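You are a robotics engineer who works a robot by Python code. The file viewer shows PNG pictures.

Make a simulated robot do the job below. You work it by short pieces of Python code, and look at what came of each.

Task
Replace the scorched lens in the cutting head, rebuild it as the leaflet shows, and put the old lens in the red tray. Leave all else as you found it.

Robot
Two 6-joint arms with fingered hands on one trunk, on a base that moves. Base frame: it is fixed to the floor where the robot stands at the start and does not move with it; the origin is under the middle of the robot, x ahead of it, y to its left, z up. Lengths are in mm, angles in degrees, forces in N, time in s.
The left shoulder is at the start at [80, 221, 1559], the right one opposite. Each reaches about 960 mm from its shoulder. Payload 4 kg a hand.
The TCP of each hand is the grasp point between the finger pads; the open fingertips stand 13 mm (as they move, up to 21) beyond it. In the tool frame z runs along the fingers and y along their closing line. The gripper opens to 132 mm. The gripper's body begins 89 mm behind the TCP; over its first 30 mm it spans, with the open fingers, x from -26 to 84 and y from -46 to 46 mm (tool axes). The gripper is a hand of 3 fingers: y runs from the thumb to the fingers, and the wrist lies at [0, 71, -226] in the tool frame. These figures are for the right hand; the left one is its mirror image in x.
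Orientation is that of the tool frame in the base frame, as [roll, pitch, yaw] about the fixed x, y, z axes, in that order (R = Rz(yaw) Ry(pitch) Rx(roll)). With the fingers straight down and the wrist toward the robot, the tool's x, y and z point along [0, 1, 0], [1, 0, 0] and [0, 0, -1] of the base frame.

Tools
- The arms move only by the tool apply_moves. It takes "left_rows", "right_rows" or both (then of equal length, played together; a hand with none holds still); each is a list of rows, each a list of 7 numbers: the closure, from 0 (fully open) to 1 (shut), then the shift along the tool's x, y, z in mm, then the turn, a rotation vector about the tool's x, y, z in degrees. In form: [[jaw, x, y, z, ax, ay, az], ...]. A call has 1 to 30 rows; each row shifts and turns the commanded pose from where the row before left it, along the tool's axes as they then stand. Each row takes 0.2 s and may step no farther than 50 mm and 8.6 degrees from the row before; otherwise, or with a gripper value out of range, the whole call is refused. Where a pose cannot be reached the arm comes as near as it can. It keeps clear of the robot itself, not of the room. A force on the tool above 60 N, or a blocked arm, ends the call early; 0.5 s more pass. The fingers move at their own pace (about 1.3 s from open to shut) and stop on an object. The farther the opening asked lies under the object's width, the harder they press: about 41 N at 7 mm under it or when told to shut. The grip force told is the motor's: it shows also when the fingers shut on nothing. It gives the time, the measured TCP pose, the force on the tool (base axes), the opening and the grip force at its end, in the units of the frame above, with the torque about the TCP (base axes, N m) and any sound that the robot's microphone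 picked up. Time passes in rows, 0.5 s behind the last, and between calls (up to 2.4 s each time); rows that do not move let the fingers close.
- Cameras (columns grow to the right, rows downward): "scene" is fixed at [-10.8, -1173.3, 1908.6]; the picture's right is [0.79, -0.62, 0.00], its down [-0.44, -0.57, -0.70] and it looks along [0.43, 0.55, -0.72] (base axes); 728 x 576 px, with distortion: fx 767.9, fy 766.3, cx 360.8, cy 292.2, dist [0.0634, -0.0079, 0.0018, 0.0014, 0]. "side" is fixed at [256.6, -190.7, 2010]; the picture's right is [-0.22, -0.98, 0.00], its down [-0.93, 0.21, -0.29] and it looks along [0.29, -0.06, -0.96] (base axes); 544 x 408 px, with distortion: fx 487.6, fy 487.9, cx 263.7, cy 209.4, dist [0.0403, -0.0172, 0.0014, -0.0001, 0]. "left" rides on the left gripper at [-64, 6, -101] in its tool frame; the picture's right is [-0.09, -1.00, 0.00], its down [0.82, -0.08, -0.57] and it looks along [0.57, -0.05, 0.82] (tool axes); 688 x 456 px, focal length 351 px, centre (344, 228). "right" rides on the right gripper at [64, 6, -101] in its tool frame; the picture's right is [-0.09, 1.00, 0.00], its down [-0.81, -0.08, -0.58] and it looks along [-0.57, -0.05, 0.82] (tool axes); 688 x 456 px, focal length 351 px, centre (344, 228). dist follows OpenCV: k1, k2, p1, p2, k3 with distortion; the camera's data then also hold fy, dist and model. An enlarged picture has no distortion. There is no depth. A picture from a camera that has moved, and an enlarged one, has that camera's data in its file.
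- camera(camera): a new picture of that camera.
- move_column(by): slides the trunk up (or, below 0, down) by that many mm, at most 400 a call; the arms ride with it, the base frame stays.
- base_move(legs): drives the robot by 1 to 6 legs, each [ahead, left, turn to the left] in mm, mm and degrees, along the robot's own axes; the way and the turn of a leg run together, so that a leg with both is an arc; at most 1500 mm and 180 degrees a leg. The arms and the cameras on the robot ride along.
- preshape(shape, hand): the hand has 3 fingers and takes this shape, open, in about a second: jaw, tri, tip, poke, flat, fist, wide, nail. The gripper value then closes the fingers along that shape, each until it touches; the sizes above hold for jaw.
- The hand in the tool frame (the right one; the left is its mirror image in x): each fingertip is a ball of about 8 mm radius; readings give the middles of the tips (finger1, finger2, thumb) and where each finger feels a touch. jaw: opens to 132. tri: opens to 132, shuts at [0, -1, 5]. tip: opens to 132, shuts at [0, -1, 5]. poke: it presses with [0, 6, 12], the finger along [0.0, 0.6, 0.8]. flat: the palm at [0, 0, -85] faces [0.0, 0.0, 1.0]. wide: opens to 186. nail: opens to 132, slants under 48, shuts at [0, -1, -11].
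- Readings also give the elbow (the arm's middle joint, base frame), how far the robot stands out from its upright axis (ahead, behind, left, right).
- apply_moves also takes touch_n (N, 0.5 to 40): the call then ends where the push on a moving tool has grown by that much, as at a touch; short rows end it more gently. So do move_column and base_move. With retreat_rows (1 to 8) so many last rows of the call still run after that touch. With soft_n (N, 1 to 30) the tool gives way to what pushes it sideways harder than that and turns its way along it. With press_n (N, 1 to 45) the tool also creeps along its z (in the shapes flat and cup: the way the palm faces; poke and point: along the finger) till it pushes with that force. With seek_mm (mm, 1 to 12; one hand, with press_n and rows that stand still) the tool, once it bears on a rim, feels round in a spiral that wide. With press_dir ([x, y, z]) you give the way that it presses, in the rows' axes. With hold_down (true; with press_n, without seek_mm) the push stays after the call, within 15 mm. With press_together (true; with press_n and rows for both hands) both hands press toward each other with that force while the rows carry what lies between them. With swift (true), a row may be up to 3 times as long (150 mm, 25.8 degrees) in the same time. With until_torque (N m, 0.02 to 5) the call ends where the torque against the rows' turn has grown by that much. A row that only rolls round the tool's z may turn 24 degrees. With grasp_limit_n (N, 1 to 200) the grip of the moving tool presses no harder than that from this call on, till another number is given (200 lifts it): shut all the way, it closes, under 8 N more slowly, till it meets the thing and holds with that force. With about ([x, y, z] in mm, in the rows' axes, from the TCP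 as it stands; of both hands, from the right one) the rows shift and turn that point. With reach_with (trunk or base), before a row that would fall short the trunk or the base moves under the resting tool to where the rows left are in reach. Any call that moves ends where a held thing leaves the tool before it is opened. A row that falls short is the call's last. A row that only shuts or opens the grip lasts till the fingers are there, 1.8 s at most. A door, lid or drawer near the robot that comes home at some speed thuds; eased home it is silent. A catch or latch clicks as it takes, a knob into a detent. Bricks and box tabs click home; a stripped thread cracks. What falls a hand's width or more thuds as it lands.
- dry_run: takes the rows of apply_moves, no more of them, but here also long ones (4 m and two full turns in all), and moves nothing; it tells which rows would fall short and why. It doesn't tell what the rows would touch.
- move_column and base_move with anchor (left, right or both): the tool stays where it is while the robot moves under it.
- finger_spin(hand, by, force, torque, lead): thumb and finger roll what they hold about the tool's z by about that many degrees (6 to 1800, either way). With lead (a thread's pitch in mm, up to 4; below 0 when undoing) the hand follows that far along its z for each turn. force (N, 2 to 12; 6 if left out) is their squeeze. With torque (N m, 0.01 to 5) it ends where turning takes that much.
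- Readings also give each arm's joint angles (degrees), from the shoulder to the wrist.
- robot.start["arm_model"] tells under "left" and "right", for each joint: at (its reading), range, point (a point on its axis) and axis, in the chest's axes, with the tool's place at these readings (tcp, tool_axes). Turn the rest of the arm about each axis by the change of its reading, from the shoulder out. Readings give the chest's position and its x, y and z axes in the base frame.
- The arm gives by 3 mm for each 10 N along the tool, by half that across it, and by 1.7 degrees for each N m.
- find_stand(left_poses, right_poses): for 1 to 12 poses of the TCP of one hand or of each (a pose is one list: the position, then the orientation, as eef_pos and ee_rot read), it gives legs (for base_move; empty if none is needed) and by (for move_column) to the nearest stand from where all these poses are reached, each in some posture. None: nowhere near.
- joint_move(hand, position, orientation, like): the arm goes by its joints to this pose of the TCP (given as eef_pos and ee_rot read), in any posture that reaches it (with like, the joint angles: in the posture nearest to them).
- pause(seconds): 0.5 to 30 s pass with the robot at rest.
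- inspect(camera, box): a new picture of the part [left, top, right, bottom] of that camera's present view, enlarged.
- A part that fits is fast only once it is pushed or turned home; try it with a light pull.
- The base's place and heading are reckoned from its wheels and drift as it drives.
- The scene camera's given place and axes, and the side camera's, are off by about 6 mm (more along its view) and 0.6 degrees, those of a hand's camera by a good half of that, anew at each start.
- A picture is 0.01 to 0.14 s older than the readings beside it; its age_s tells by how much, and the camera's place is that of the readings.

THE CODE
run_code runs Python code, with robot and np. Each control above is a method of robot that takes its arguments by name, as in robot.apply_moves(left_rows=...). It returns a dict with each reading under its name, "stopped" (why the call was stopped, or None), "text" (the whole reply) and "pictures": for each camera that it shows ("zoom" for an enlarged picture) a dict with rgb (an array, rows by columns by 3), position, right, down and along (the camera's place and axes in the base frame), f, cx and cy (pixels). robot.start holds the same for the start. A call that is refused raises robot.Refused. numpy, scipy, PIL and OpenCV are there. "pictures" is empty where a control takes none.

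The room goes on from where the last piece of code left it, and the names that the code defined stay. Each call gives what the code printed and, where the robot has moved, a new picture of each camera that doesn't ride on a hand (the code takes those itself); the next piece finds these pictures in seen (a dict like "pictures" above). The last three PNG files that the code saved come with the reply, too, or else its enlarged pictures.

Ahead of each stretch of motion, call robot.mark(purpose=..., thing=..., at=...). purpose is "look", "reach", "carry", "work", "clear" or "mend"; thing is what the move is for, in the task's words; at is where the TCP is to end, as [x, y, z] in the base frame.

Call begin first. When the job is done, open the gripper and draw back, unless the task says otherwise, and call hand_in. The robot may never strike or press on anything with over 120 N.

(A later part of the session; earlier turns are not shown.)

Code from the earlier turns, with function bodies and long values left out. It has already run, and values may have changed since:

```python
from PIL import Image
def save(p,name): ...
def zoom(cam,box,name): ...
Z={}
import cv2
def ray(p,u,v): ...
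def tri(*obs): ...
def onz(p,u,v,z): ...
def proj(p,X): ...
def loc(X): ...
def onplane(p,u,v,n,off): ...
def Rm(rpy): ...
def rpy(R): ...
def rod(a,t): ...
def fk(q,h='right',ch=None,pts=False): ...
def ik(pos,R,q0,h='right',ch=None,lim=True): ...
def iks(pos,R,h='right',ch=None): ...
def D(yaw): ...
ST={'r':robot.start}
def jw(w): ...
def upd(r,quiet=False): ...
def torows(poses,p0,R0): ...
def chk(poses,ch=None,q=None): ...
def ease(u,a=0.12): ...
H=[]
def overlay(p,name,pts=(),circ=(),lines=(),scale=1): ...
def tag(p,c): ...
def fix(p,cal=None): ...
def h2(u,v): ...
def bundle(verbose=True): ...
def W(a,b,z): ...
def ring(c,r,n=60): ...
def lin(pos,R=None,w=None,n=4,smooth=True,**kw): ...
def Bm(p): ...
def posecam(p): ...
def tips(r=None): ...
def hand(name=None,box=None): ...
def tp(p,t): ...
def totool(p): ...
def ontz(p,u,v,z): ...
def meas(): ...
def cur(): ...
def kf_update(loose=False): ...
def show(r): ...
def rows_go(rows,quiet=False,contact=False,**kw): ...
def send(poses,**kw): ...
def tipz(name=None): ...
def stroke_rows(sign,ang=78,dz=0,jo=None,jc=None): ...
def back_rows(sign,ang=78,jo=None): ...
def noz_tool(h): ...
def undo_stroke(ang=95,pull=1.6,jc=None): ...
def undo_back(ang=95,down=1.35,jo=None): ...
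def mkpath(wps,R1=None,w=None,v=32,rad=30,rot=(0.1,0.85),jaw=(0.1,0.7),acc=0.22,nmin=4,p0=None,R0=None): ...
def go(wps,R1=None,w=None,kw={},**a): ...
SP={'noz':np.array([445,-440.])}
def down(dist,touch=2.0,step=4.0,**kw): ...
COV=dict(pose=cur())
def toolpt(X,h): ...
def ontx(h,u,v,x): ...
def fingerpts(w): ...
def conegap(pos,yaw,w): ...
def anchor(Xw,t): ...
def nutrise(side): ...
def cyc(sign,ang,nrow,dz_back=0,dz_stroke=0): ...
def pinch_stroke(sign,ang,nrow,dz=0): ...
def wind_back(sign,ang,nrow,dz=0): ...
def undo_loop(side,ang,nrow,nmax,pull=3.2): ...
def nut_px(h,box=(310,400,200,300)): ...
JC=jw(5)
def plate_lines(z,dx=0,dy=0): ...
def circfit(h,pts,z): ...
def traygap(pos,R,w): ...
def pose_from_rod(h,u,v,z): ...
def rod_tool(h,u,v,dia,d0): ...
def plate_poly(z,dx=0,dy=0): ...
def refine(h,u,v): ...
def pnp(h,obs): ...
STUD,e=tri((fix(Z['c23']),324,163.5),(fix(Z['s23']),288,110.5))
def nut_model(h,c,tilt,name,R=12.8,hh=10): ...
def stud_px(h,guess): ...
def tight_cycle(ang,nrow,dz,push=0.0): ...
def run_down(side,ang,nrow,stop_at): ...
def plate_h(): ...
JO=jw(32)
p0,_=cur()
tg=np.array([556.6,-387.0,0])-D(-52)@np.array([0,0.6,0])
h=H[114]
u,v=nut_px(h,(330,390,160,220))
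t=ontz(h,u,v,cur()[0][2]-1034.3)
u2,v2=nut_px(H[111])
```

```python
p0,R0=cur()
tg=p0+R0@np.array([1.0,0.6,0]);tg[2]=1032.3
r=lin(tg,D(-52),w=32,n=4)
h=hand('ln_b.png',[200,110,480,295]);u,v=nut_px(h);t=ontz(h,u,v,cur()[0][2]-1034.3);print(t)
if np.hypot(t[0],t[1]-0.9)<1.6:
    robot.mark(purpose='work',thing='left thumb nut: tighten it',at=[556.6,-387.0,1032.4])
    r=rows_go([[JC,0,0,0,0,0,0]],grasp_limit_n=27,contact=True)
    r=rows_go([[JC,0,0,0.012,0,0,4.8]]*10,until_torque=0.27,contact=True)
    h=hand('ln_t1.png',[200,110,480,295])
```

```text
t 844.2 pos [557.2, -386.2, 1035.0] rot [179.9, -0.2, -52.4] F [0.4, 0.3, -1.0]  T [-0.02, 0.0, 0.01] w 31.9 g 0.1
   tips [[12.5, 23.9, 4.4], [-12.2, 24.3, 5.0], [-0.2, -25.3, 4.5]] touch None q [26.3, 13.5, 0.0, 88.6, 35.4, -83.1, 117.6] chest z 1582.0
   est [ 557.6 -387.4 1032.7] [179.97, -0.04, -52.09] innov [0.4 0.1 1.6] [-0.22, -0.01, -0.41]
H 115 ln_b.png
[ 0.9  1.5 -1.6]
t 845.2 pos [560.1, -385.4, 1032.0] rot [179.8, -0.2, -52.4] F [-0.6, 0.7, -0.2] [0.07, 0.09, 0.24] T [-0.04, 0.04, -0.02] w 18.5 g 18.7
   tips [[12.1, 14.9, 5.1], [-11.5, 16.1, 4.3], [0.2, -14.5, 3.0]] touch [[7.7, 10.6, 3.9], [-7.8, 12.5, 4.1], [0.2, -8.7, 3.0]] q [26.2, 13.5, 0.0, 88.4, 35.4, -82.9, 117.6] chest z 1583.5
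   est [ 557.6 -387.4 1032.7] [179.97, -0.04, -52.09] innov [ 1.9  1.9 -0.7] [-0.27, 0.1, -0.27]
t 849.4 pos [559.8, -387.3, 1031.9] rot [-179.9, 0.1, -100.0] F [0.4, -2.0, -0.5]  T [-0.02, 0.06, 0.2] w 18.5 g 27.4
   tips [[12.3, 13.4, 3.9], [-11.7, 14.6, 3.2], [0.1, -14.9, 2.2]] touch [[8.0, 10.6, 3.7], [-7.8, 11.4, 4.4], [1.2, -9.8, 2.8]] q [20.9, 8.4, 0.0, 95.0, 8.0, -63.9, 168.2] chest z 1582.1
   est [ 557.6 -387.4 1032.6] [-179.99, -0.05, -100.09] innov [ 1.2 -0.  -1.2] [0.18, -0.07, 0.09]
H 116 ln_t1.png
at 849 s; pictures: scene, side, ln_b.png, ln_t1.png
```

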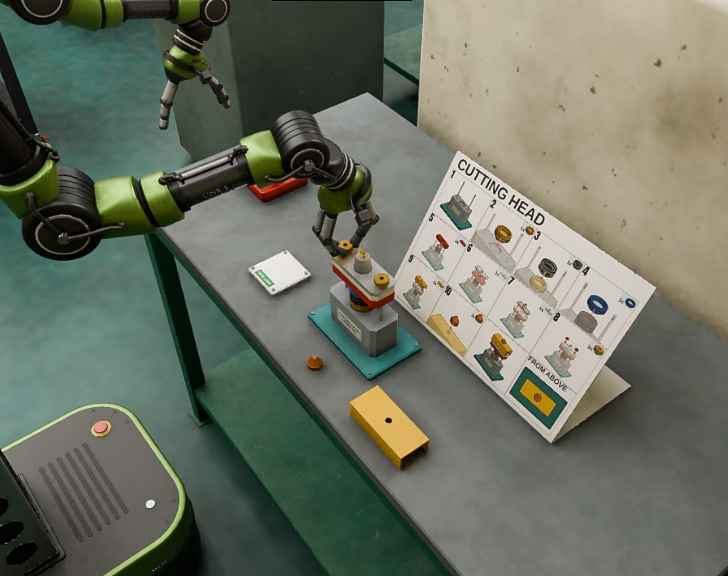

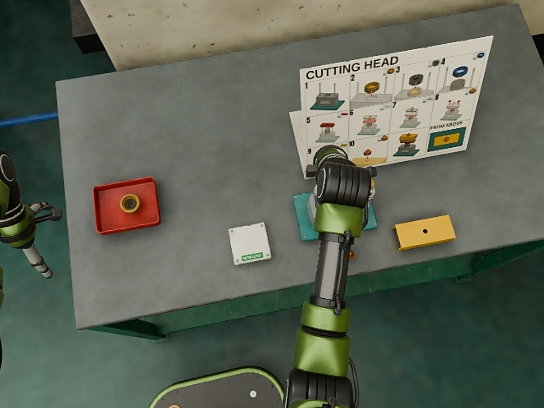

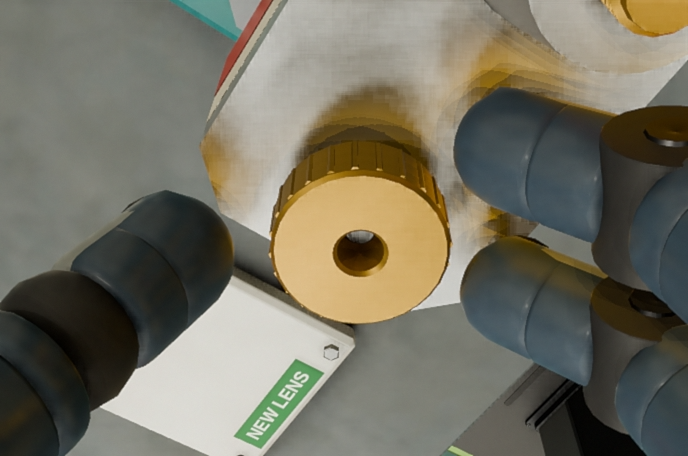

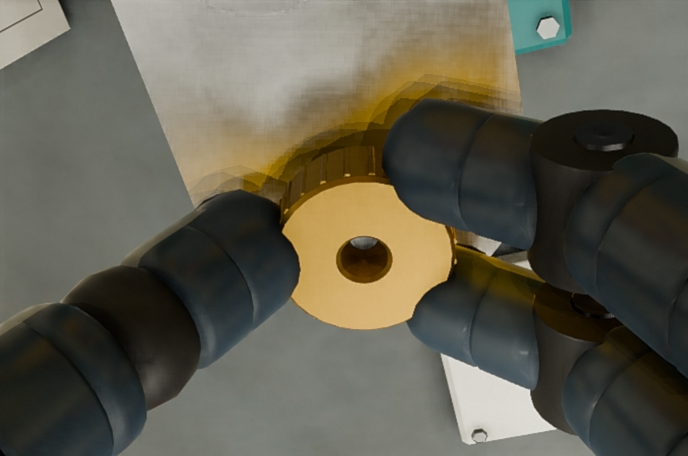

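```python
r=rows_go([[JO,0,0,0,0,0,0]]+[[JO,0,0,0,0,0,-12]]*3+[[JC,0,0,0,0,0,0]],grasp_limit_n=31,contact=True)
print(r['right_torque'])
h=hand('ln_t2a.png',[200,110,480,295])
r=rows_go([[JC,0,0,0.008,0,0,3.0]]*12,until_torque=0.3,contact=True)
h=hand('ln_t2.png',[200,110,480,295])
```

```text
t 852.6 pos [557.9, -385.9, 1032.0] rot [180.0, 0.3, -63.7] F [2.4, 1.9, -0.3]  T [-0.01, 0.05, 0.17] w 19.7 g 30.6
   tips [[12.1, 14.8, 4.4], [-11.7, 14.6, 3.2], [0.1, -14.9, 2.2]] touch [[8.3, 11.7, 4.5], [-8.9, 10.1, 4.2], [0.7, -9.7, 2.0]] q [25.6, 11.7, 0.0, 90.7, 31.4, -76.9, 128.0] chest z 1582.9
   est [ 557.6 -387.4 1032.6] [179.98, -0.05, -64.09] innov [ 0.2  1.6 -1.1] [0.29, 0.11, 0.35]
[-0.01, 0.05, 0.17]
H 117 ln_t2a.png
t 855.6 pos [559.2, -387.9, 1031.9] rot [-179.9, -0.1, -100.1] F [1.7, -3.4, 0.4]  T [0.02, 0.01, 0.08] w 18.8 g 31.1
   tips [[12.3, 14.4, 3.7], [-12.1, 15.1, 5.3], [0.1, -14.9, 2.2]] touch [[9.5, 10.2, 3.5], [-7.8, 12.1, 4.9], [-0.3, -9.5, 2.1]] q [20.8, 8.2, 0.0, 95.2, 7.7, -63.8, 168.3] chest z 1583.6
   est [ 557.6 -387.4 1032.5] [-179.99, -0.05, -100.09] innov [ 0.2 -0.8 -1.5] [-0.0, -0.05, 0.03]
H 118 ln_t2.png
at 856 s; pictures: scene, side, ln_t2a.png, ln_t2.png
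```

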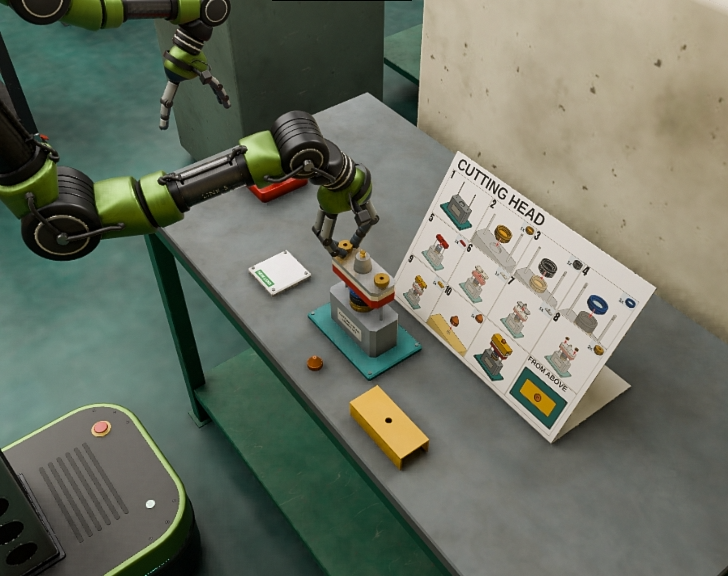

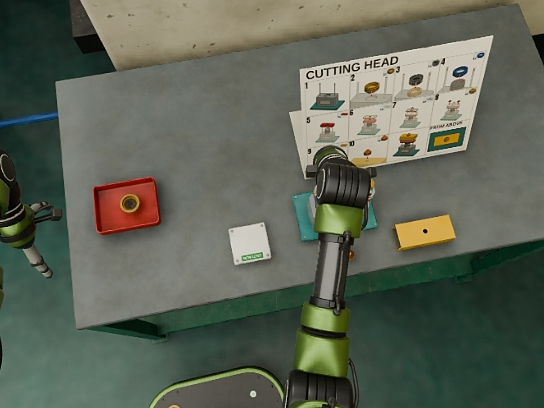

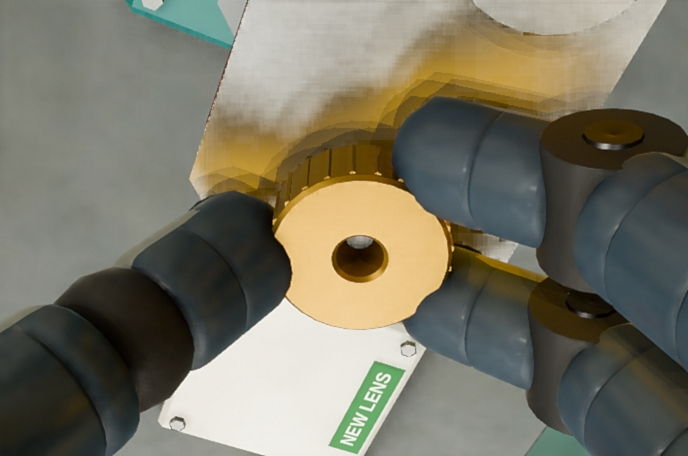

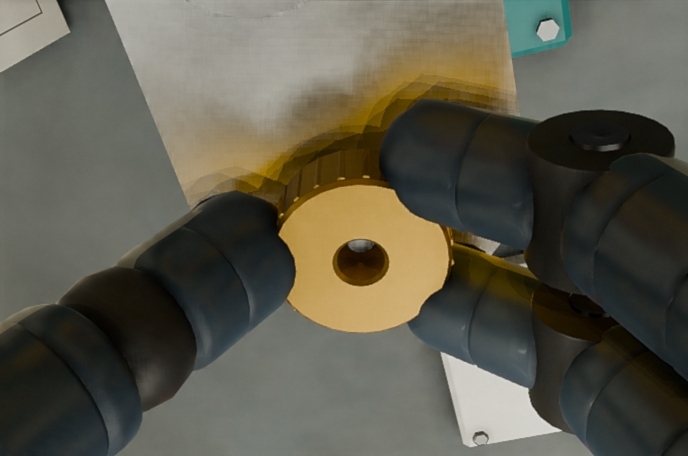

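```python
def unwrap(h,zt=-1.6,r0=13.0,box=(310,400,200,300)):
    u,v=nut_px(h,box);c=ontz(h,u,v,zt);q=totool(h)
    g=np.asarray(h['rgb']).astype(np.float32)
    ths=np.radians(np.arange(-80,80,0.25));zs=np.arange(-1,9,0.1)
    out=np.zeros((len(zs),len(ths),3),np.float32)
    B=np.array([q['right'],q['down'],q['along']])
    for i,z in enumerate(zs):
        P=np.stack([c[0]+r0*np.cos(ths),c[1]+r0*np.sin(ths),np.full_like(ths,zt+z)],1)
        d=(P-q['position'])@B.T;uu=q['cx']+q['f']*d[:,0]/d[:,2];vv=q['cy']+q['f']*d[:,1]/d[:,2]
        out[i]=cv2.remap(g,uu[None].astype(np.float32),vv[None].astype(np.float32),cv2.INTER_CUBIC)[0]
    return np.clip(out*1.6,0,255)
ims=[]
for k in [110,111,112,113,115,116,117,118]:
    try:
        im=unwrap(H[k],r0=12.3).astype(np.uint8).copy();cv2.putText(im,str(k),(5,20),0,0.6,(255,255,255),2)
        for a in range(-75,76,15): cv2.line(im,(int((a+80)*4),90),(int((a+80)*4),100),(255,255,255),1)
        ims.append(im)
    except Exception as e: print(k,e)
Image.fromarray(np.vstack(ims)).save('unw.png')
```

```text
at 856 s; pictures: unw.png
```

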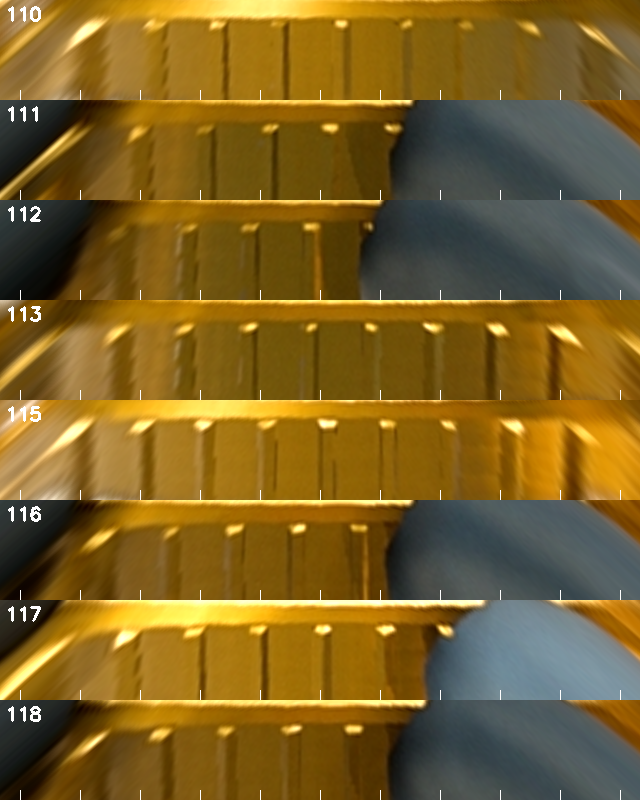

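```python
r=rows_go([[JO,0,0,0,0,0,0]],contact=True)
nutrise('L')
r=rows_go([[JO,-0.1,0.2,0,0,0,-10]]*2+[[JC,0,0,0,0,0,0]],grasp_limit_n=31,contact=True)
ks=[]
hand(None,[200,110,480,295]);ks.append(len(H)-1)
r=rows_go([[JC,0,0,0.004,0,0,2.5]]*4,until_torque=0.35,contact=True)
hand(None,[200,110,480,295]);ks.append(len(H)-1)
if not r['stopped']:
    r=rows_go([[JC,0,0,0.004,0,0,2.5]]*4,until_torque=0.2,contact=True)
    hand(None,[200,110,480,295]);ks.append(len(H)-1)
def sheet(ks,name,**a):
    ims=[]
    for k in ks:
        im=unwrap(H[k],r0=12.3,**a).astype(np.uint8).copy();cv2.putText(im,str(k),(5,20),0,0.6,(255,255,255),2)
        for a_ in range(-75,76,15): cv2.line(im,(int((a_+80)*4),90),(int((a_+80)*4),100),(255,255,255),1)
        ims.append(im)
    Image.fromarray(np.vstack(ims)).save(name)
sheet([118]+ks,'unw2.png')
```

```text
t 857.0 pos [558.3, -385.6, 1033.5] rot [-179.9, -0.1, -100.1] F [-0.7, 0.5, -0.2] [0.37, -0.99, -0.92] T [0.02, -0.03, 0.06] w 32.5 g 0.1
   tips [[12.3, 23.7, 4.5], [-11.7, 23.7, 4.9], [-0.4, -25.2, 3.7]] touch None q [20.7, 8.1, 0.0, 95.4, 7.6, -63.9, 168.6] chest z 1583.9
   est [ 557.6 -387.4 1032.5] [-179.99, -0.05, -100.09] innov [-0.   1.2  0.7] [-0.04, -0.09, -0.01]
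nut L rise -0.16 du 0 score 0.95
t 858.9 pos [559.7, -385.7, 1032.8] rot [-179.9, 0.3, -80.0] F [0.3, 2.0, 0.1]  T [0.0, 0.04, 0.05] w 18.5 g 30.7
   tips [[11.7, 17.1, 4.7], [-12.3, 14.2, 4.8], [-0.5, -15.0, 3.5]] touch [[8.8, 12.2, 5.0], [-8.0, 10.6, 4.2], [1.6, -10.5, 3.4]] q [23.7, 9.6, 0.0, 93.4, 22.7, -69.5, 144.8] chest z 1583.9
   est [ 557.2 -387.2 1032.5] [179.99, -0.05, -80.09] innov [ 1.3  2.7 -0.2] [0.4, -0.03, 0.12]
H 119 None
t 860.3 pos [559.3, -383.7, 1032.6] rot [179.8, 0.1, -89.6] F [2.5, 4.5, 0.5]  T [0.0, 0.07, 0.2] w 17.5 g 30.9
   tips [[11.7, 15.8, 4.9], [-12.2, 11.2, 2.6], [-0.5, -15.0, 3.5]] touch [[8.8, 11.4, 4.9], [-7.1, 8.0, 3.0], [1.8, -9.9, 2.9]] q [22.1, 8.7, 0.0, 94.6, 15.6, -66.2, 156.2] chest z 1583.8
   est [ 557.2 -387.2 1032.5] [-180.0, -0.05, -90.09] innov [2.  2.8 0. ] [0.17, 0.19, 0.41]
H 120 None
t 861.7 pos [560.1, -386.7, 1032.7] rot [179.7, 0.0, -99.9] F [3.3, 2.2, -0.7]  T [0.07, 0.05, 0.03] w 17.2 g 30.5
   tips [[11.6, 15.6, 5.1], [-13.0, 12.3, 4.4], [-0.1, -15.1, 1.9]] touch [[9.2, 11.0, 5.0], [-8.2, 10.4, 4.3], [-1.1, -10.1, 3.1]] q [20.6, 8.4, 0.0, 95.0, 7.7, -64.0, 168.4] chest z 1582.8
   est [ 557.2 -387.2 1032.5] [-179.99, -0.05, -100.09] innov [2.5 0.8 0.1] [0.12, 0.19, 0.17]
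H 121 None
at 862 s; pictures: scene, side, unw2.png
```

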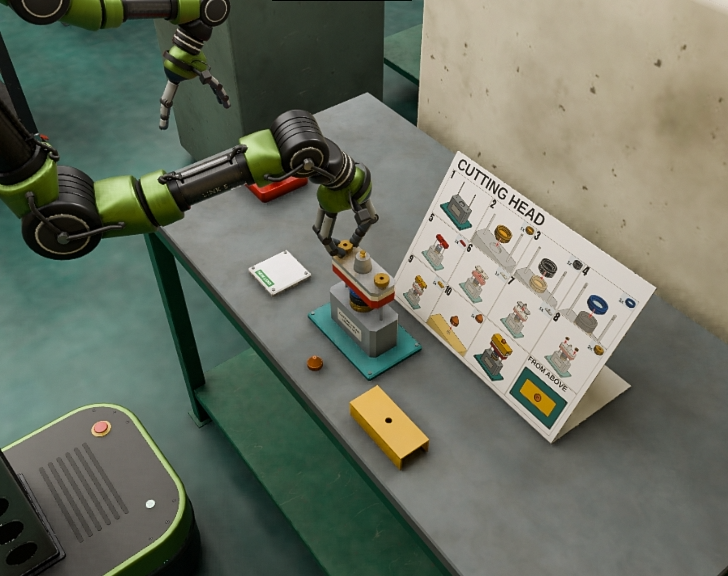

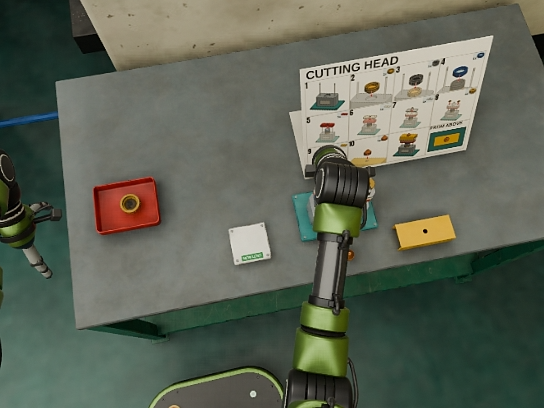

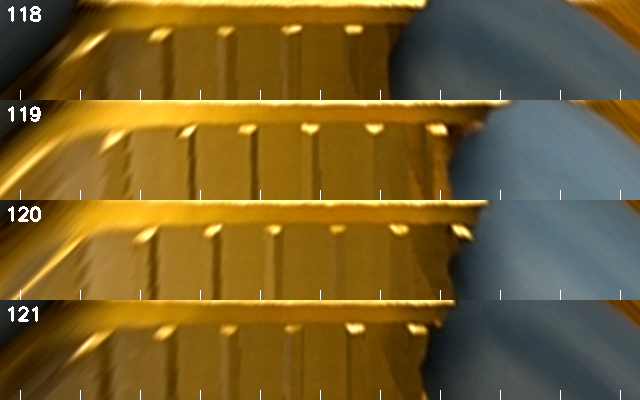

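```python
for i in range(5):
    r=robot.pause(seconds=0.5)
    print(r['right_torque'],r['right_wrist_force'],r['right_gripper_width'],r['right_grasp_force'],r.get('right_touch'))
print(r['text'])
```

```text
[0.0, 0.06, 0.02] [2.0, 1.8, -0.5] 17.8 31.0 [[10.1, 12.1, 5.2], [-7.7, 10.0, 3.3], [-0.9, -8.8, 1.8]]
[-0.01, 0.04, 0.04] [1.3, 2.0, -0.3] 17.8 31.1 [[9.1, 12.1, 4.6], [-7.4, 10.7, 3.8], [-1.4, -8.6, 1.7]]
[-0.01, 0.05, 0.06] [2.2, 1.8, -0.1] 17.8 30.5 [[9.0, 11.7, 4.9], [-8.9, 9.6, 4.0], [-0.7, -8.8, 1.7]]
[0.02, 0.06, 0.02] [2.2, 2.5, -0.1] 17.8 31.0 [[8.0, 11.5, 4.4], [-8.4, 9.8, 4.0], [-0.8, -9.1, 1.5]]
[0.01, 0.07, 0.07] [2.4, 1.8, -0.3] 17.8 30.7 [[8.6, 12.4, 4.6], [-8.2, 9.7, 4.2], [-0.7, -9.7, 1.9]]
time_s: 864.3
left_eef_pos: [600.2, 221.0, 967.7]
left_ee_rot: [-179.9, -0.1, 89.9]
left_wrist_force: [-0.4, -0.4, 0.0]
left_mean force: [-0.01, -0.08, -0.29]
left_torque: [-0.02, 0.0, 0.0]
left_gripper_width: 132.0
left_grasp_force: 0.0
left_shape: jaw
left_fingertips: [[-12.7, 74.4, 5.2], [11.9, 74.2, 5.3], [0.4, -75.3, 3.8]]
left_joint angles: [0.0, 39.0, 0.0, 36.9, -0.1, -115.8, 0.0]
left_elbow: [345.8, 220.7, 1315.7]
right_eef_pos: [560.1, -386.8, 1032.6]
right_ee_rot: [179.9, -0.2, -100.1]
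right_wrist_force: [2.4, 1.8, -0.3]
right_mean force: [1.69, 1.11, -0.24]
right_torque: [0.01, 0.07, 0.07]
right_gripper_width: 17.8
right_grasp_force: 30.7
right_shape: tip
right_fingertips: [[11.6, 15.6, 5.1], [-12.4, 13.3, 4.2], [-0.1, -15.1, 1.9]]
right_touch: [[8.6, 12.4, 4.6], [-8.2, 9.7, 4.2], [-0.7, -9.7, 1.9]]
right_joint angles: [20.6, 8.4, 0.0, 95.0, 7.5, -63.9, 168.6]
right_elbow: [167.0, -253.2, 1217.5]
trunk travel left (down, up): [-836.0, 4.0]
robot x, y, heading: [3.0, -0.1, 0.0]
stands out: [727.0, 290.0, 292.0, 474.0]
chest position: [6.2, -0.9, 1582.8]
chest axes: [[1.0, 0.0, -0.0033], [0.0, 1.0, 0.0002], [0.0033, -0.0002, 1.0]]
at 864 s; pictures: scene, side
```

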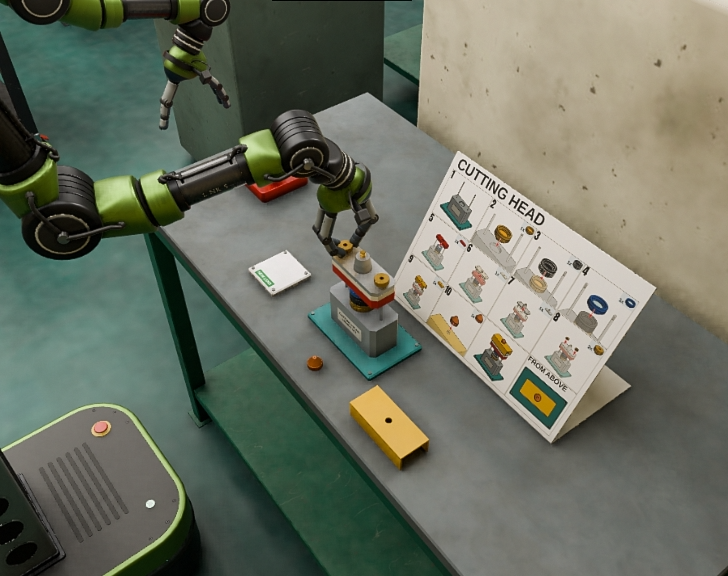

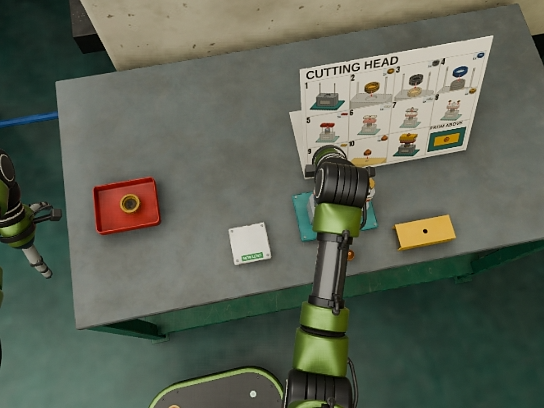

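```python
print({k:(type(v) if isinstance(v,dict) else v) for k,v in COV.items()})
print({k:(type(v) if isinstance(v,dict) else v) for k,v in SP.items()}, STUD)
ims=[]
for k in ['h0','h1','h2','h3']:
    p=COV[k] if isinstance(COV[k],dict) else H[COV[k]]
    print(k,p['tips'].tolist(),p['position'],p['f'])
    ims.append(np.asarray(p['rgb']).astype(np.uint8))
Image.fromarray(np.vstack([np.hstack(ims[:2]),np.hstack(ims[2:])])).save('covrefs.png')
p=robot.inspect(camera='scene',box=[390,140,670,450])['pictures']['zoom'];save(p,'leaf.png')
p=robot.inspect(camera='scene',box=[290,340,450,480])['pictures']['zoom'];save(p,'covtab.png')
```

```text
{'pose': (array([ 555.5, -437.2, 1041.5]), array([[-0., -1., -0.],
       [-1.,  0., -0.],
       [ 0.,  0., -1.]])), 'h0': <class 'dict'>, 'h1': <class 'dict'>, 'table': (array([ 454.6, -628.1,  877.6]), array([[-0., -1., -0.],
       [-1.,  0.,  0.],
       [-0.,  0., -1.]])), 'h2': <class 'dict'>, 'h3': <class 'dict'>}
{'noz': array([ 445., -440.]), 'noz_pose': (array([ 444.9, -440.3,  863.9]), array([[ 0.3, -0.9, -0. ],
       [-0.9, -0.3, -0. ],
       [ 0. ,  0. , -1. ]])), 'R_pose': (array([ 445. , -505.3,  868.7]), array([[ 0.3, -0.9, -0. ],
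       [-0.9, -0.3,  0. ],
       [-0. ,  0. , -1. ]])), 'R_h': <class 'dict'>, 'L_pose': (array([ 446.3, -375.3,  864. ]), array([[ 0.3, -0.9, -0. ],
       [-0.9, -0.3, -0. ],
       [ 0. ,  0. , -1. ]])), 'L_h': <class 'dict'>} [ 556.2 -437.9 1054.5]
h0 [[11.7, 34.2, 5.6], [-12.5, 33.6, 4.3], [0.2, -33.2, 3.8]] [ 547.3 -500.3 1141.1] 351.0
h1 [[11.4, 34.6, 4.0], [-12.5, 33.6, 4.3], [-0.1, -35.1, 4.2]] [ 547.6 -501.1 1163.6] 351.0
h2 [[11.4, 34.6, 4.0], [-12.5, 33.6, 4.3], [-0.1, -35.1, 4.2]] [ 446.7 -691.9  978.7] 351.0
h3 [[11.2, 43.8, 4.4], [-12.1, 44.3, 5.5], [-0.6, -45.1, 4.0]] [ 447.5 -692.3  978.4] 351.0
at 864 s; pictures: covrefs.png, leaf.png, covtab.png
```

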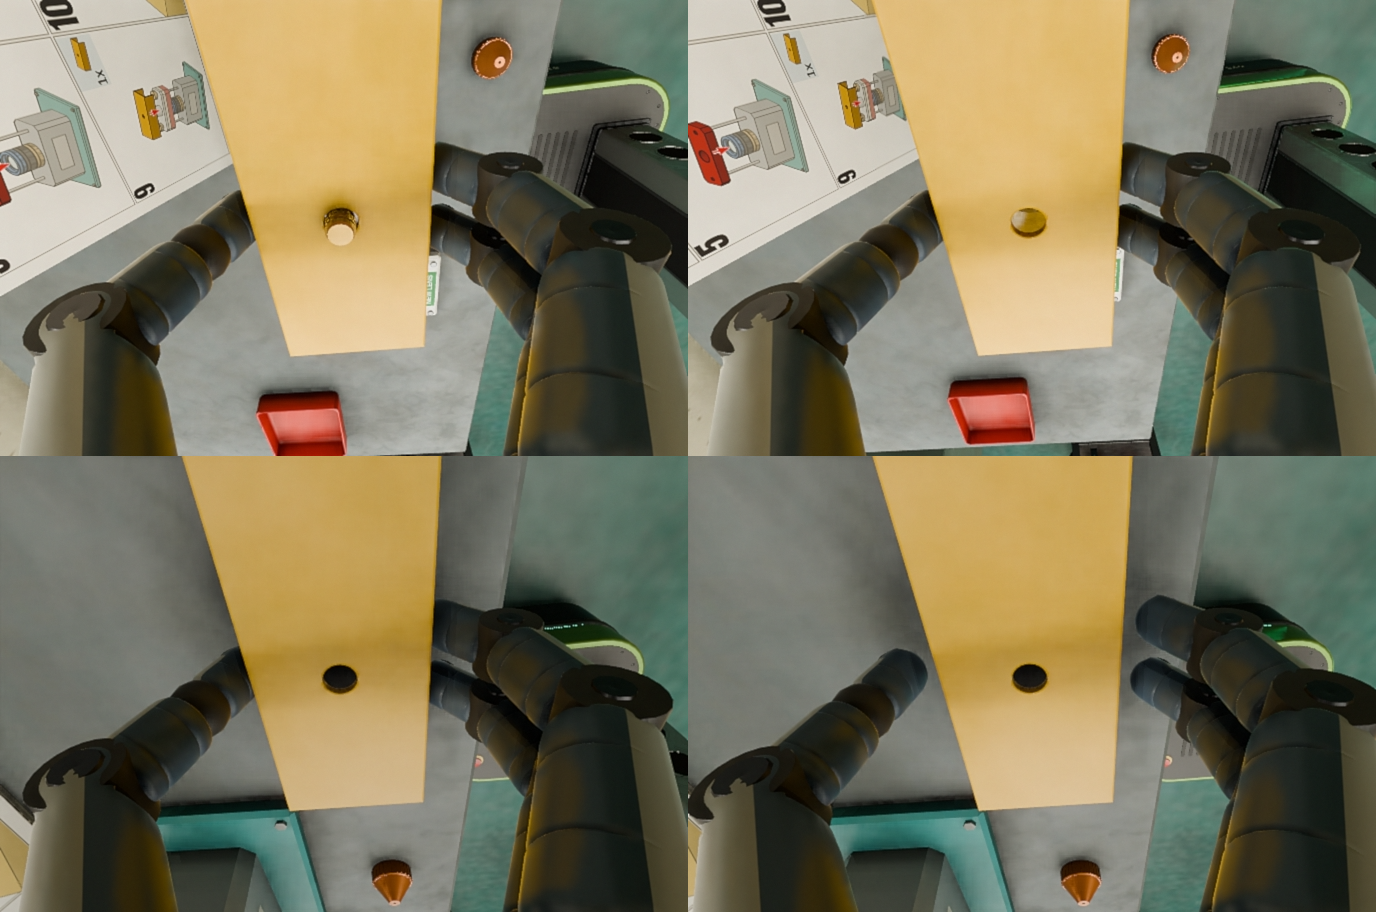

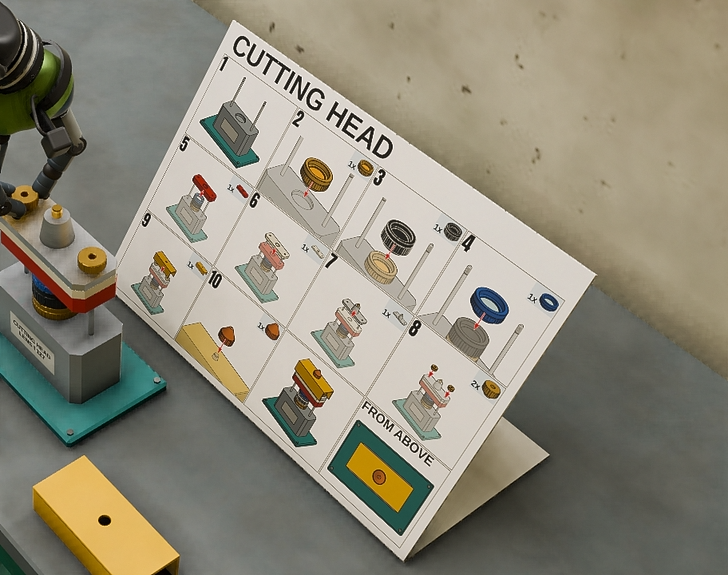

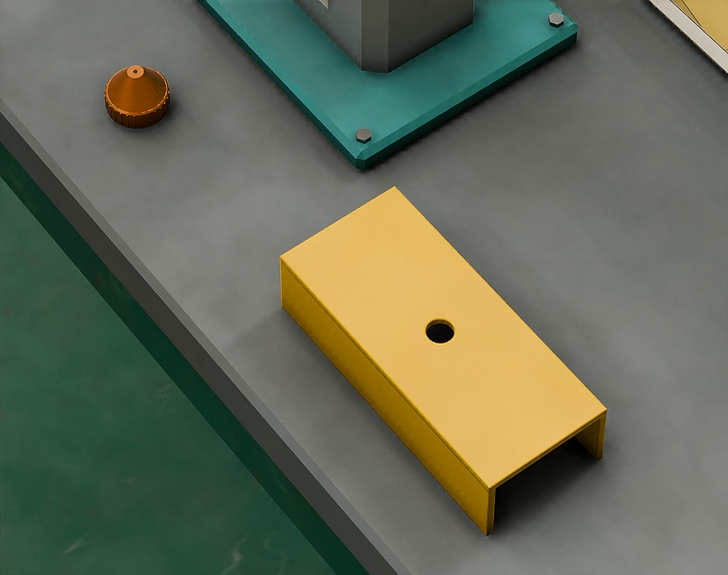

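```python
robot.mark(purpose='clear',thing='left thumb nut',at=[557,-387,1085])
r=rows_go([[jw(34),0,0,0,0,0,0]],quiet=True)
pt,Rt=COV['table']
robot.mark(purpose='reach',thing='yellow cover',at=[float(x) for x in pt])
p0,_=cur()
r=go([[p0[0],p0[1],1090],[485,-530,1090],[pt[0],pt[1],1000],[pt[0],pt[1],903]],Rt,w=72,rad=[25,60,60],v=32,rot=(0.12,0.7),jaw=(0.2,0.7))
h=hand('cov_a.png')
```

```text
t 869.5 pos [455.5, -627.3, 901.7] rot [-180.0, 0.2, -91.4] F [-1.1, 0.3, -0.6]  T [0.01, 0.02, 0.01] w 70.6 g 0.1
   tips [[12.0, 44.6, 4.7], [-12.3, 43.1, 5.4], [0.4, -45.6, 3.9]] touch None q [53.3, 23.1, 0.0, 52.3, 38.5, -54.6, 111.1] chest z 1583.9
   est [ 454.6 -627.7  902.5] [179.96, 0.12, -91.48] innov [ 0.   0.9 -1.1] [0.07, -0.08, 0.03]
H 122 cov_a.png
at 869 s; pictures: scene, side, cov_a.png
```

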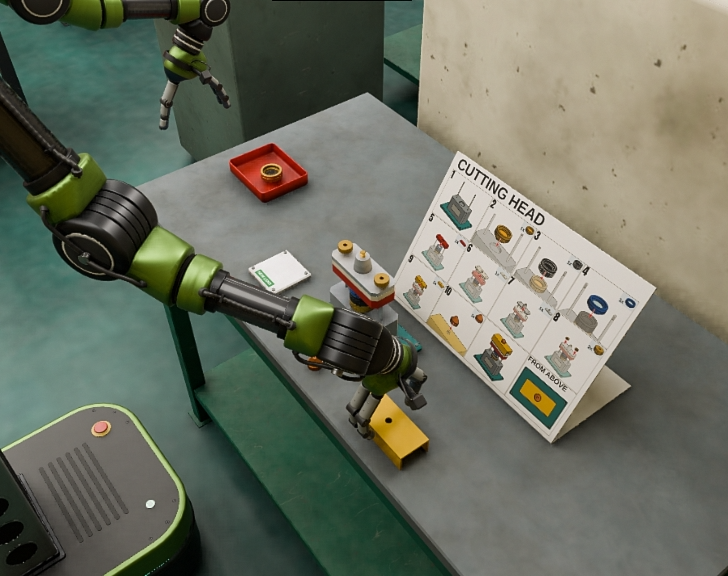

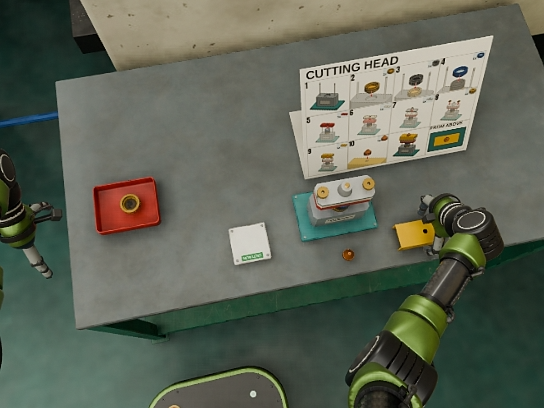

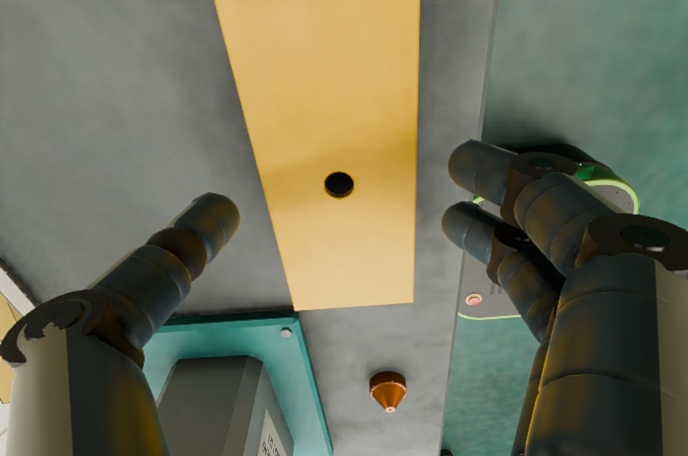

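```python
def hole_px(h,u0,v0,r=22):
    g=np.asarray(h['rgb']).astype(np.float32)[...,0];sub=g[v0-r:v0+r+1,u0-r:u0+r+1]
    m=(sub<0.72*np.median(sub[[0,-1]])).astype(np.uint8);n,lab,st,ce=cv2.connectedComponentsWithStats(m);k=1+np.argmax(st[1:,4])
    pts=np.argwhere(lab==k)[:,::-1].astype(np.int32);M_=cv2.moments(cv2.convexHull(pts));return M_['m10']/M_['m00']+u0-r,M_['m01']/M_['m00']+v0-r
u,v=hole_px(H[122],339,184);print(u,v,ontz(H[122],u,v,cur()[0][2]-885.1))
for k in ['h2','h3']:
    u,v=hole_px(COV[k],340,222);print(k,u,v,ontz(COV[k],u,v,-7.5))
for (a,b),h,z in [(((293,310),(413,303)),H[122],17.4),(((289,354),(425,346)),COV['h3'],-7.5)]:
    A=ontz(h,*a,z);B=ontz(h,*b,z);print(A,B,np.degrees(np.arctan2((B-A)[0],(B-A)[1])))
p=robot.inspect(camera='scene',box=[325,225,415,320])['pictures']['zoom'];save(p,'head_s.png');ST['head_s']=p
p=robot.inspect(camera='side',box=[295,165,385,232])['pictures']['zoom'];save(p,'head_t.png')
save(Z['c5'],'head_c5.png')
nutrise('L');nutrise('R')
```

```text
338.6381578947368 184.2626096491228 [ 1.8 -1.2 17.4]
h2 339.415875026388 222.58855815917246 [ 1.  -0.8 -7.5]
h3 341.3213383838384 221.84785353535352 [ 1.2 -0.1 -7.5]
[-65.5 -30.6  17.4] [-66.1  28.4  17.4] -0.5463409392686691
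[-65.9 -29.5  -7.5] [-65.9  29.5  -7.5] 0.0020404855001205464
nut L rise -0.22 du 0 score 0.98
nut R rise -0.36 du 0 score 1.0
at 869 s; pictures: head_s.png, head_t.png, head_c5.png
```

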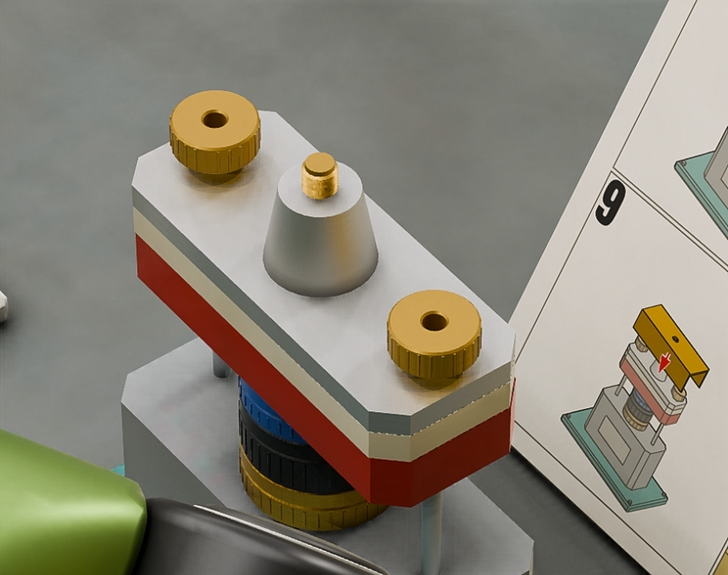

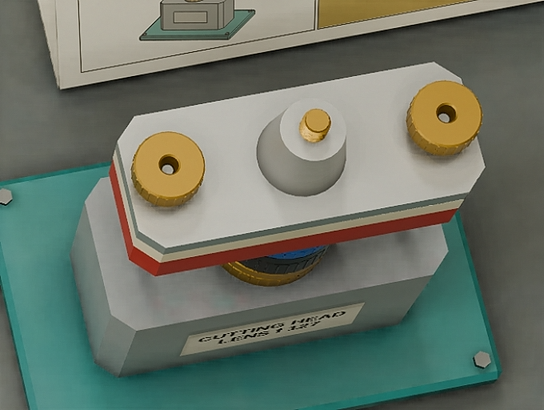

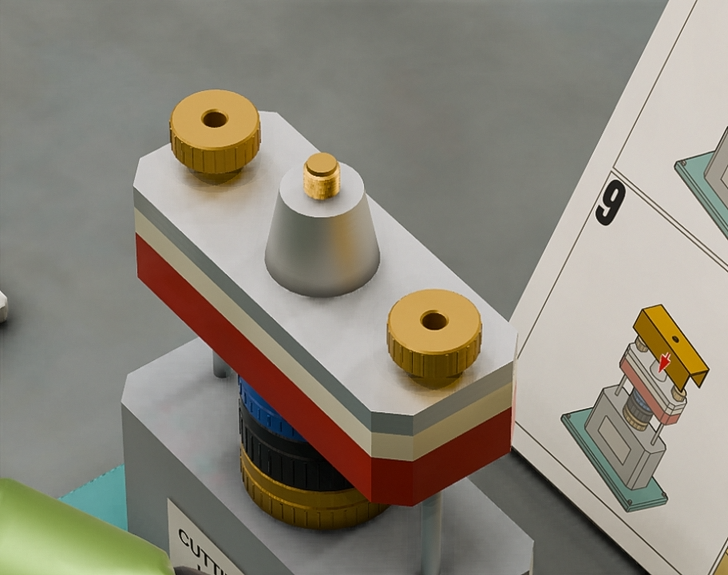

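```python
p0,R0=cur()
tg=p0+R0@np.array([0.8,-0.6,0]);tg[2]=877.6
r=lin(tg,D(-91.5),w=68,n=5)
r=rows_go([[jw(40),0,0,0,0,0,0]],grasp_limit_n=15,contact=True)
h=hand('cov_b.png')
u,v=hole_px(h,340,222);print(u,v,ontz(h,u,v,-7.5))
```

```text
t 871.0 pos [456.9, -629.3, 877.5] rot [-180.0, 0.1, -91.4] F [-0.5, 0.0, 0.7]  T [-0.01, -0.03, 0.01] w 69.0 g 0.0
   tips [[12.1, 43.3, 5.2], [-12.3, 43.1, 5.4], [1.0, -43.5, 4.0]] touch None q [53.3, 26.0, 0.0, 43.0, 41.6, -49.7, 106.0] chest z 1583.9
   est [ 455.4 -628.5  877.6] [-179.99, 0.01, -91.5] innov [0.7 0.1 0.1] [0.05, -0.03, 0.0]
t 872.1 pos [457.1, -629.4, 877.1] rot [-180.0, 0.1, -91.4] F [0.5, -0.7, 0.9] [-0.04, -0.02, 0.24] T [0.02, 0.01, -0.01] w 53.0 g 15.3
   tips [[11.8, 35.3, 4.9], [-12.2, 35.3, 4.9], [0.1, -33.4, 3.1]] touch [[10.9, 28.9, 5.0], [-12.0, 29.3, 4.5], [0.3, -27.9, 4.5]] q [53.3, 26.1, 0.0, 42.9, 41.6, -49.7, 106.0] chest z 1583.9
   est [ 455.4 -628.5  877.6] [-179.99, 0.01, -91.5] innov [ 0.7 -0.  -0.3] [0.05, -0.01, -0.0]
H 123 cov_b.png
341.91238095238094 225.47513227513227 [-0.2 -0.1 -7.5]
at 872 s; pictures: scene, side, cov_b.png
```

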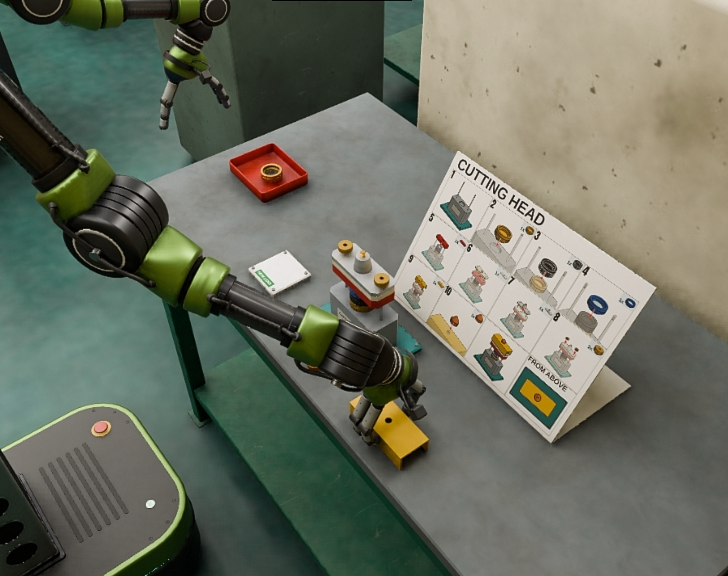

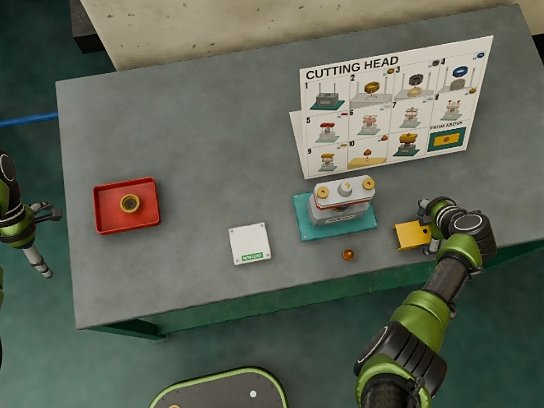

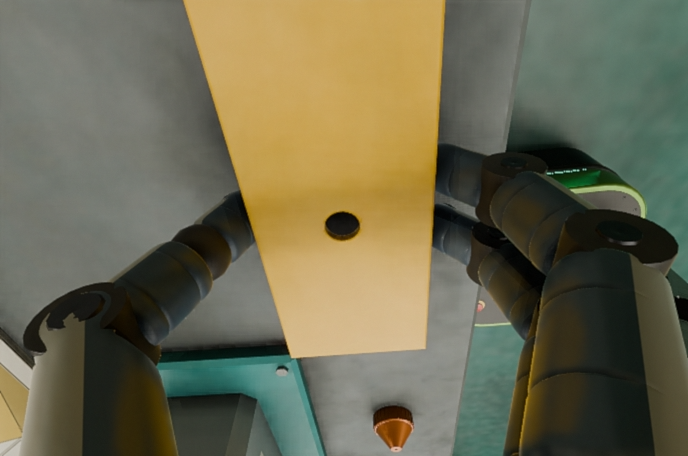

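```python
robot.mark(purpose='carry',thing='yellow cover: onto the cutting head',at=[555.5,-437.3,1041])
p0,_=cur();tx,ty=555.4,-437.4
r=go([[p0[0],p0[1],990],[485,-570,1112],[tx,ty,1112],[tx,ty,1054]],D(-91.5),rad=[70,50,30],v=27)
h=hand('cov_c.png');h=hand('cov_cz.png',[290,180,400,253])
p=robot.inspect(camera='scene',box=[315,215,425,320])['pictures']['zoom'];save(p,'cov_cs.png')
```

```text
t 876.7 pos [556.0, -437.0, 1055.4] rot [-180.0, 0.1, -91.4] F [0.0, 0.0, -0.3]  T [0.01, -0.03, 0.0] w 52.4 g 15.1
   tips [[11.8, 35.3, 4.9], [-12.2, 35.3, 4.9], [0.5, -34.0, 3.7]] touch [[11.4, 29.2, 5.6], [-11.6, 28.7, 5.3], [0.6, -28.1, 4.2]] q [28.0, 12.0, 0.0, 94.0, 17.8, -69.8, 152.8] chest z 1583.1
   est [ 555.2 -437.2 1054. ] [179.99, 0.03, -91.48] innov [-0.4  0.4 -0. ] [0.08, 0.03, 0.07]
H 124 cov_c.png
H 125 cov_cz.png
at 877 s; pictures: scene, side, cov_c.png, cov_cz.png, cov_cs.png
```

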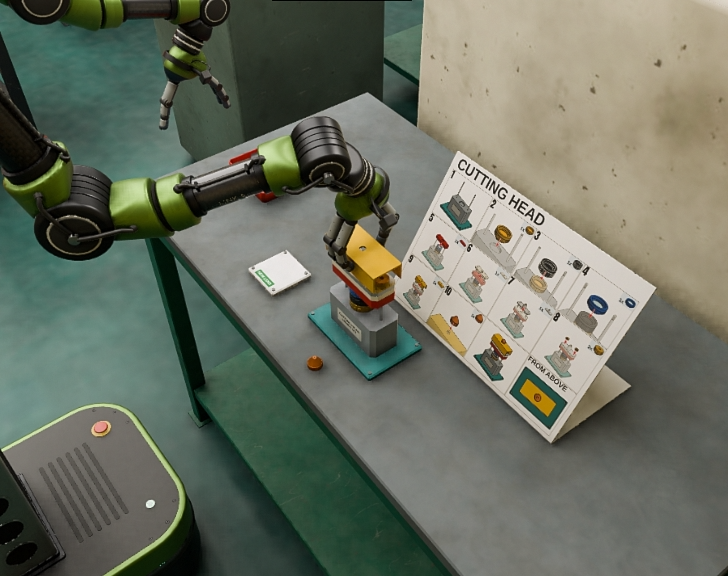

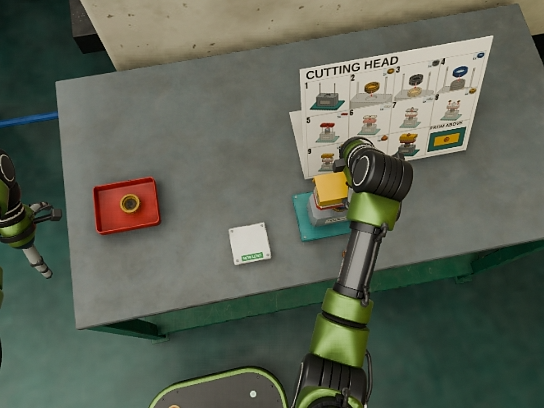

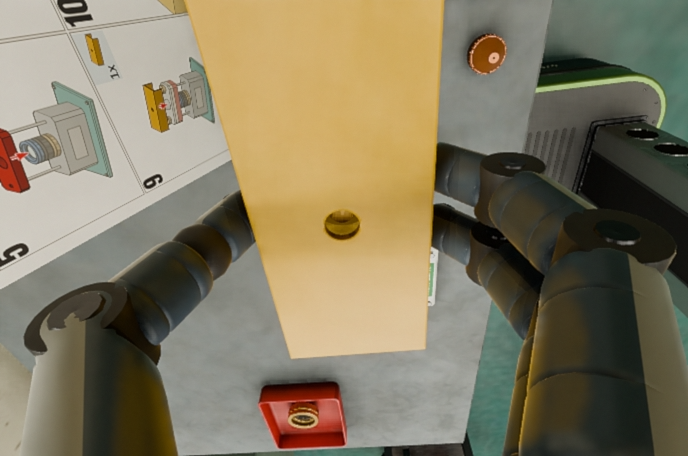

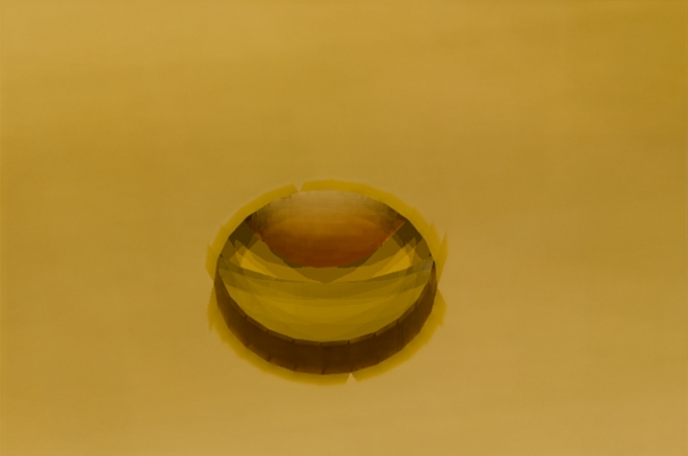

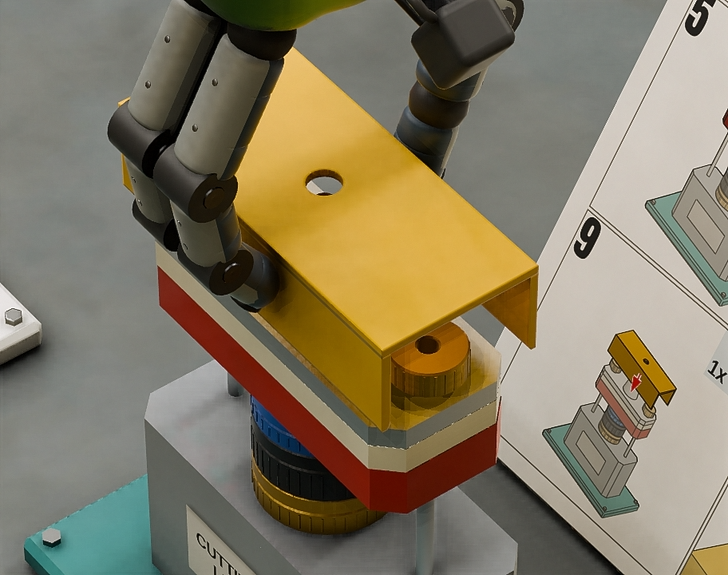

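```python
h=H[125]
hc=ontz(h,326.5,281,-7.5);print('hole',hc, ontz(h,216,281,-7.5),ontz(h,437,277,-7.5),ontz(h,328,189,-7.5),ontz(h,328,374,-7.5))
for z in [-1.5,-0.4,0.7]:
    P=np.array([ontz(h,u,v,z) for u,v in [(247,222),(268,247),(300,264),(328,268),(360,260),(385,243),(404,221)]])[:,:2]
    A=np.c_[2*P,np.ones(len(P))];s=np.linalg.lstsq(A,(P**2).sum(1),rcond=None)[0];print(z,np.round(s[:2],2).tolist(),np.sqrt(s[2]+s[0]**2+s[1]**2))
ps=tag(p,'scene');hs=tag(ST['head_s'],'scene')
print('stud top',onz(fix(hs),320.5,163,1054.4))
for z in [1060.5,1061.5,1062.5]: print('hole',z,onz(fix(ps),324,182,z),'corners',onz(fix(ps),383,355,z),onz(fix(ps),538,265,z))
print('plate corners',[onz(fix(hs),u,v,1018.5) for u,v in [(369,412),(413,416),(513,357),(514,328),(132,186),(138,157),(275,112)]])
```

```text
hole [-0.   0.  -7.5] [ 0.5 -5.7 -7.5] [-0.3  5.8 -7.5] [ 5.6  0.6 -7.5] [-6.  -0.5 -7.5]
-1.5 [1.29, 0.04] 4.486639748249686
-0.4 [0.6, -0.03] 4.535938979769342
0.7 [-0.09, -0.1] 4.585238211289011
stud top [ 555.3 -437.1 1054.4]
hole 1060.5 [ 556.6 -435.1 1060.5] corners [ 524.7 -503.6 1060.5] [ 583.8 -502.6 1060.5]
hole 1061.5 [ 556.  -435.9 1061.5] corners [ 524.  -504.3 1061.5] [ 583.1 -503.4 1061.5]
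hole 1062.5 [ 555.3 -436.8 1062.5] corners [ 523.4 -505.1 1062.5] [ 582.4 -504.2 1062.5]
plate corners [array([ 528.6, -492. , 1018.5]), array([ 536.9, -500.5, 1018.5]), array([ 572.3, -500.1, 1018.5]), array([ 579.6, -491.6, 1018.5]), array([ 531.4, -380.9, 1018.5]), array([ 539.9, -372.3, 1018.5]), array([ 582. , -381.5, 1018.5])]
at 877 s; pictures: none, as the robot has not moved
```

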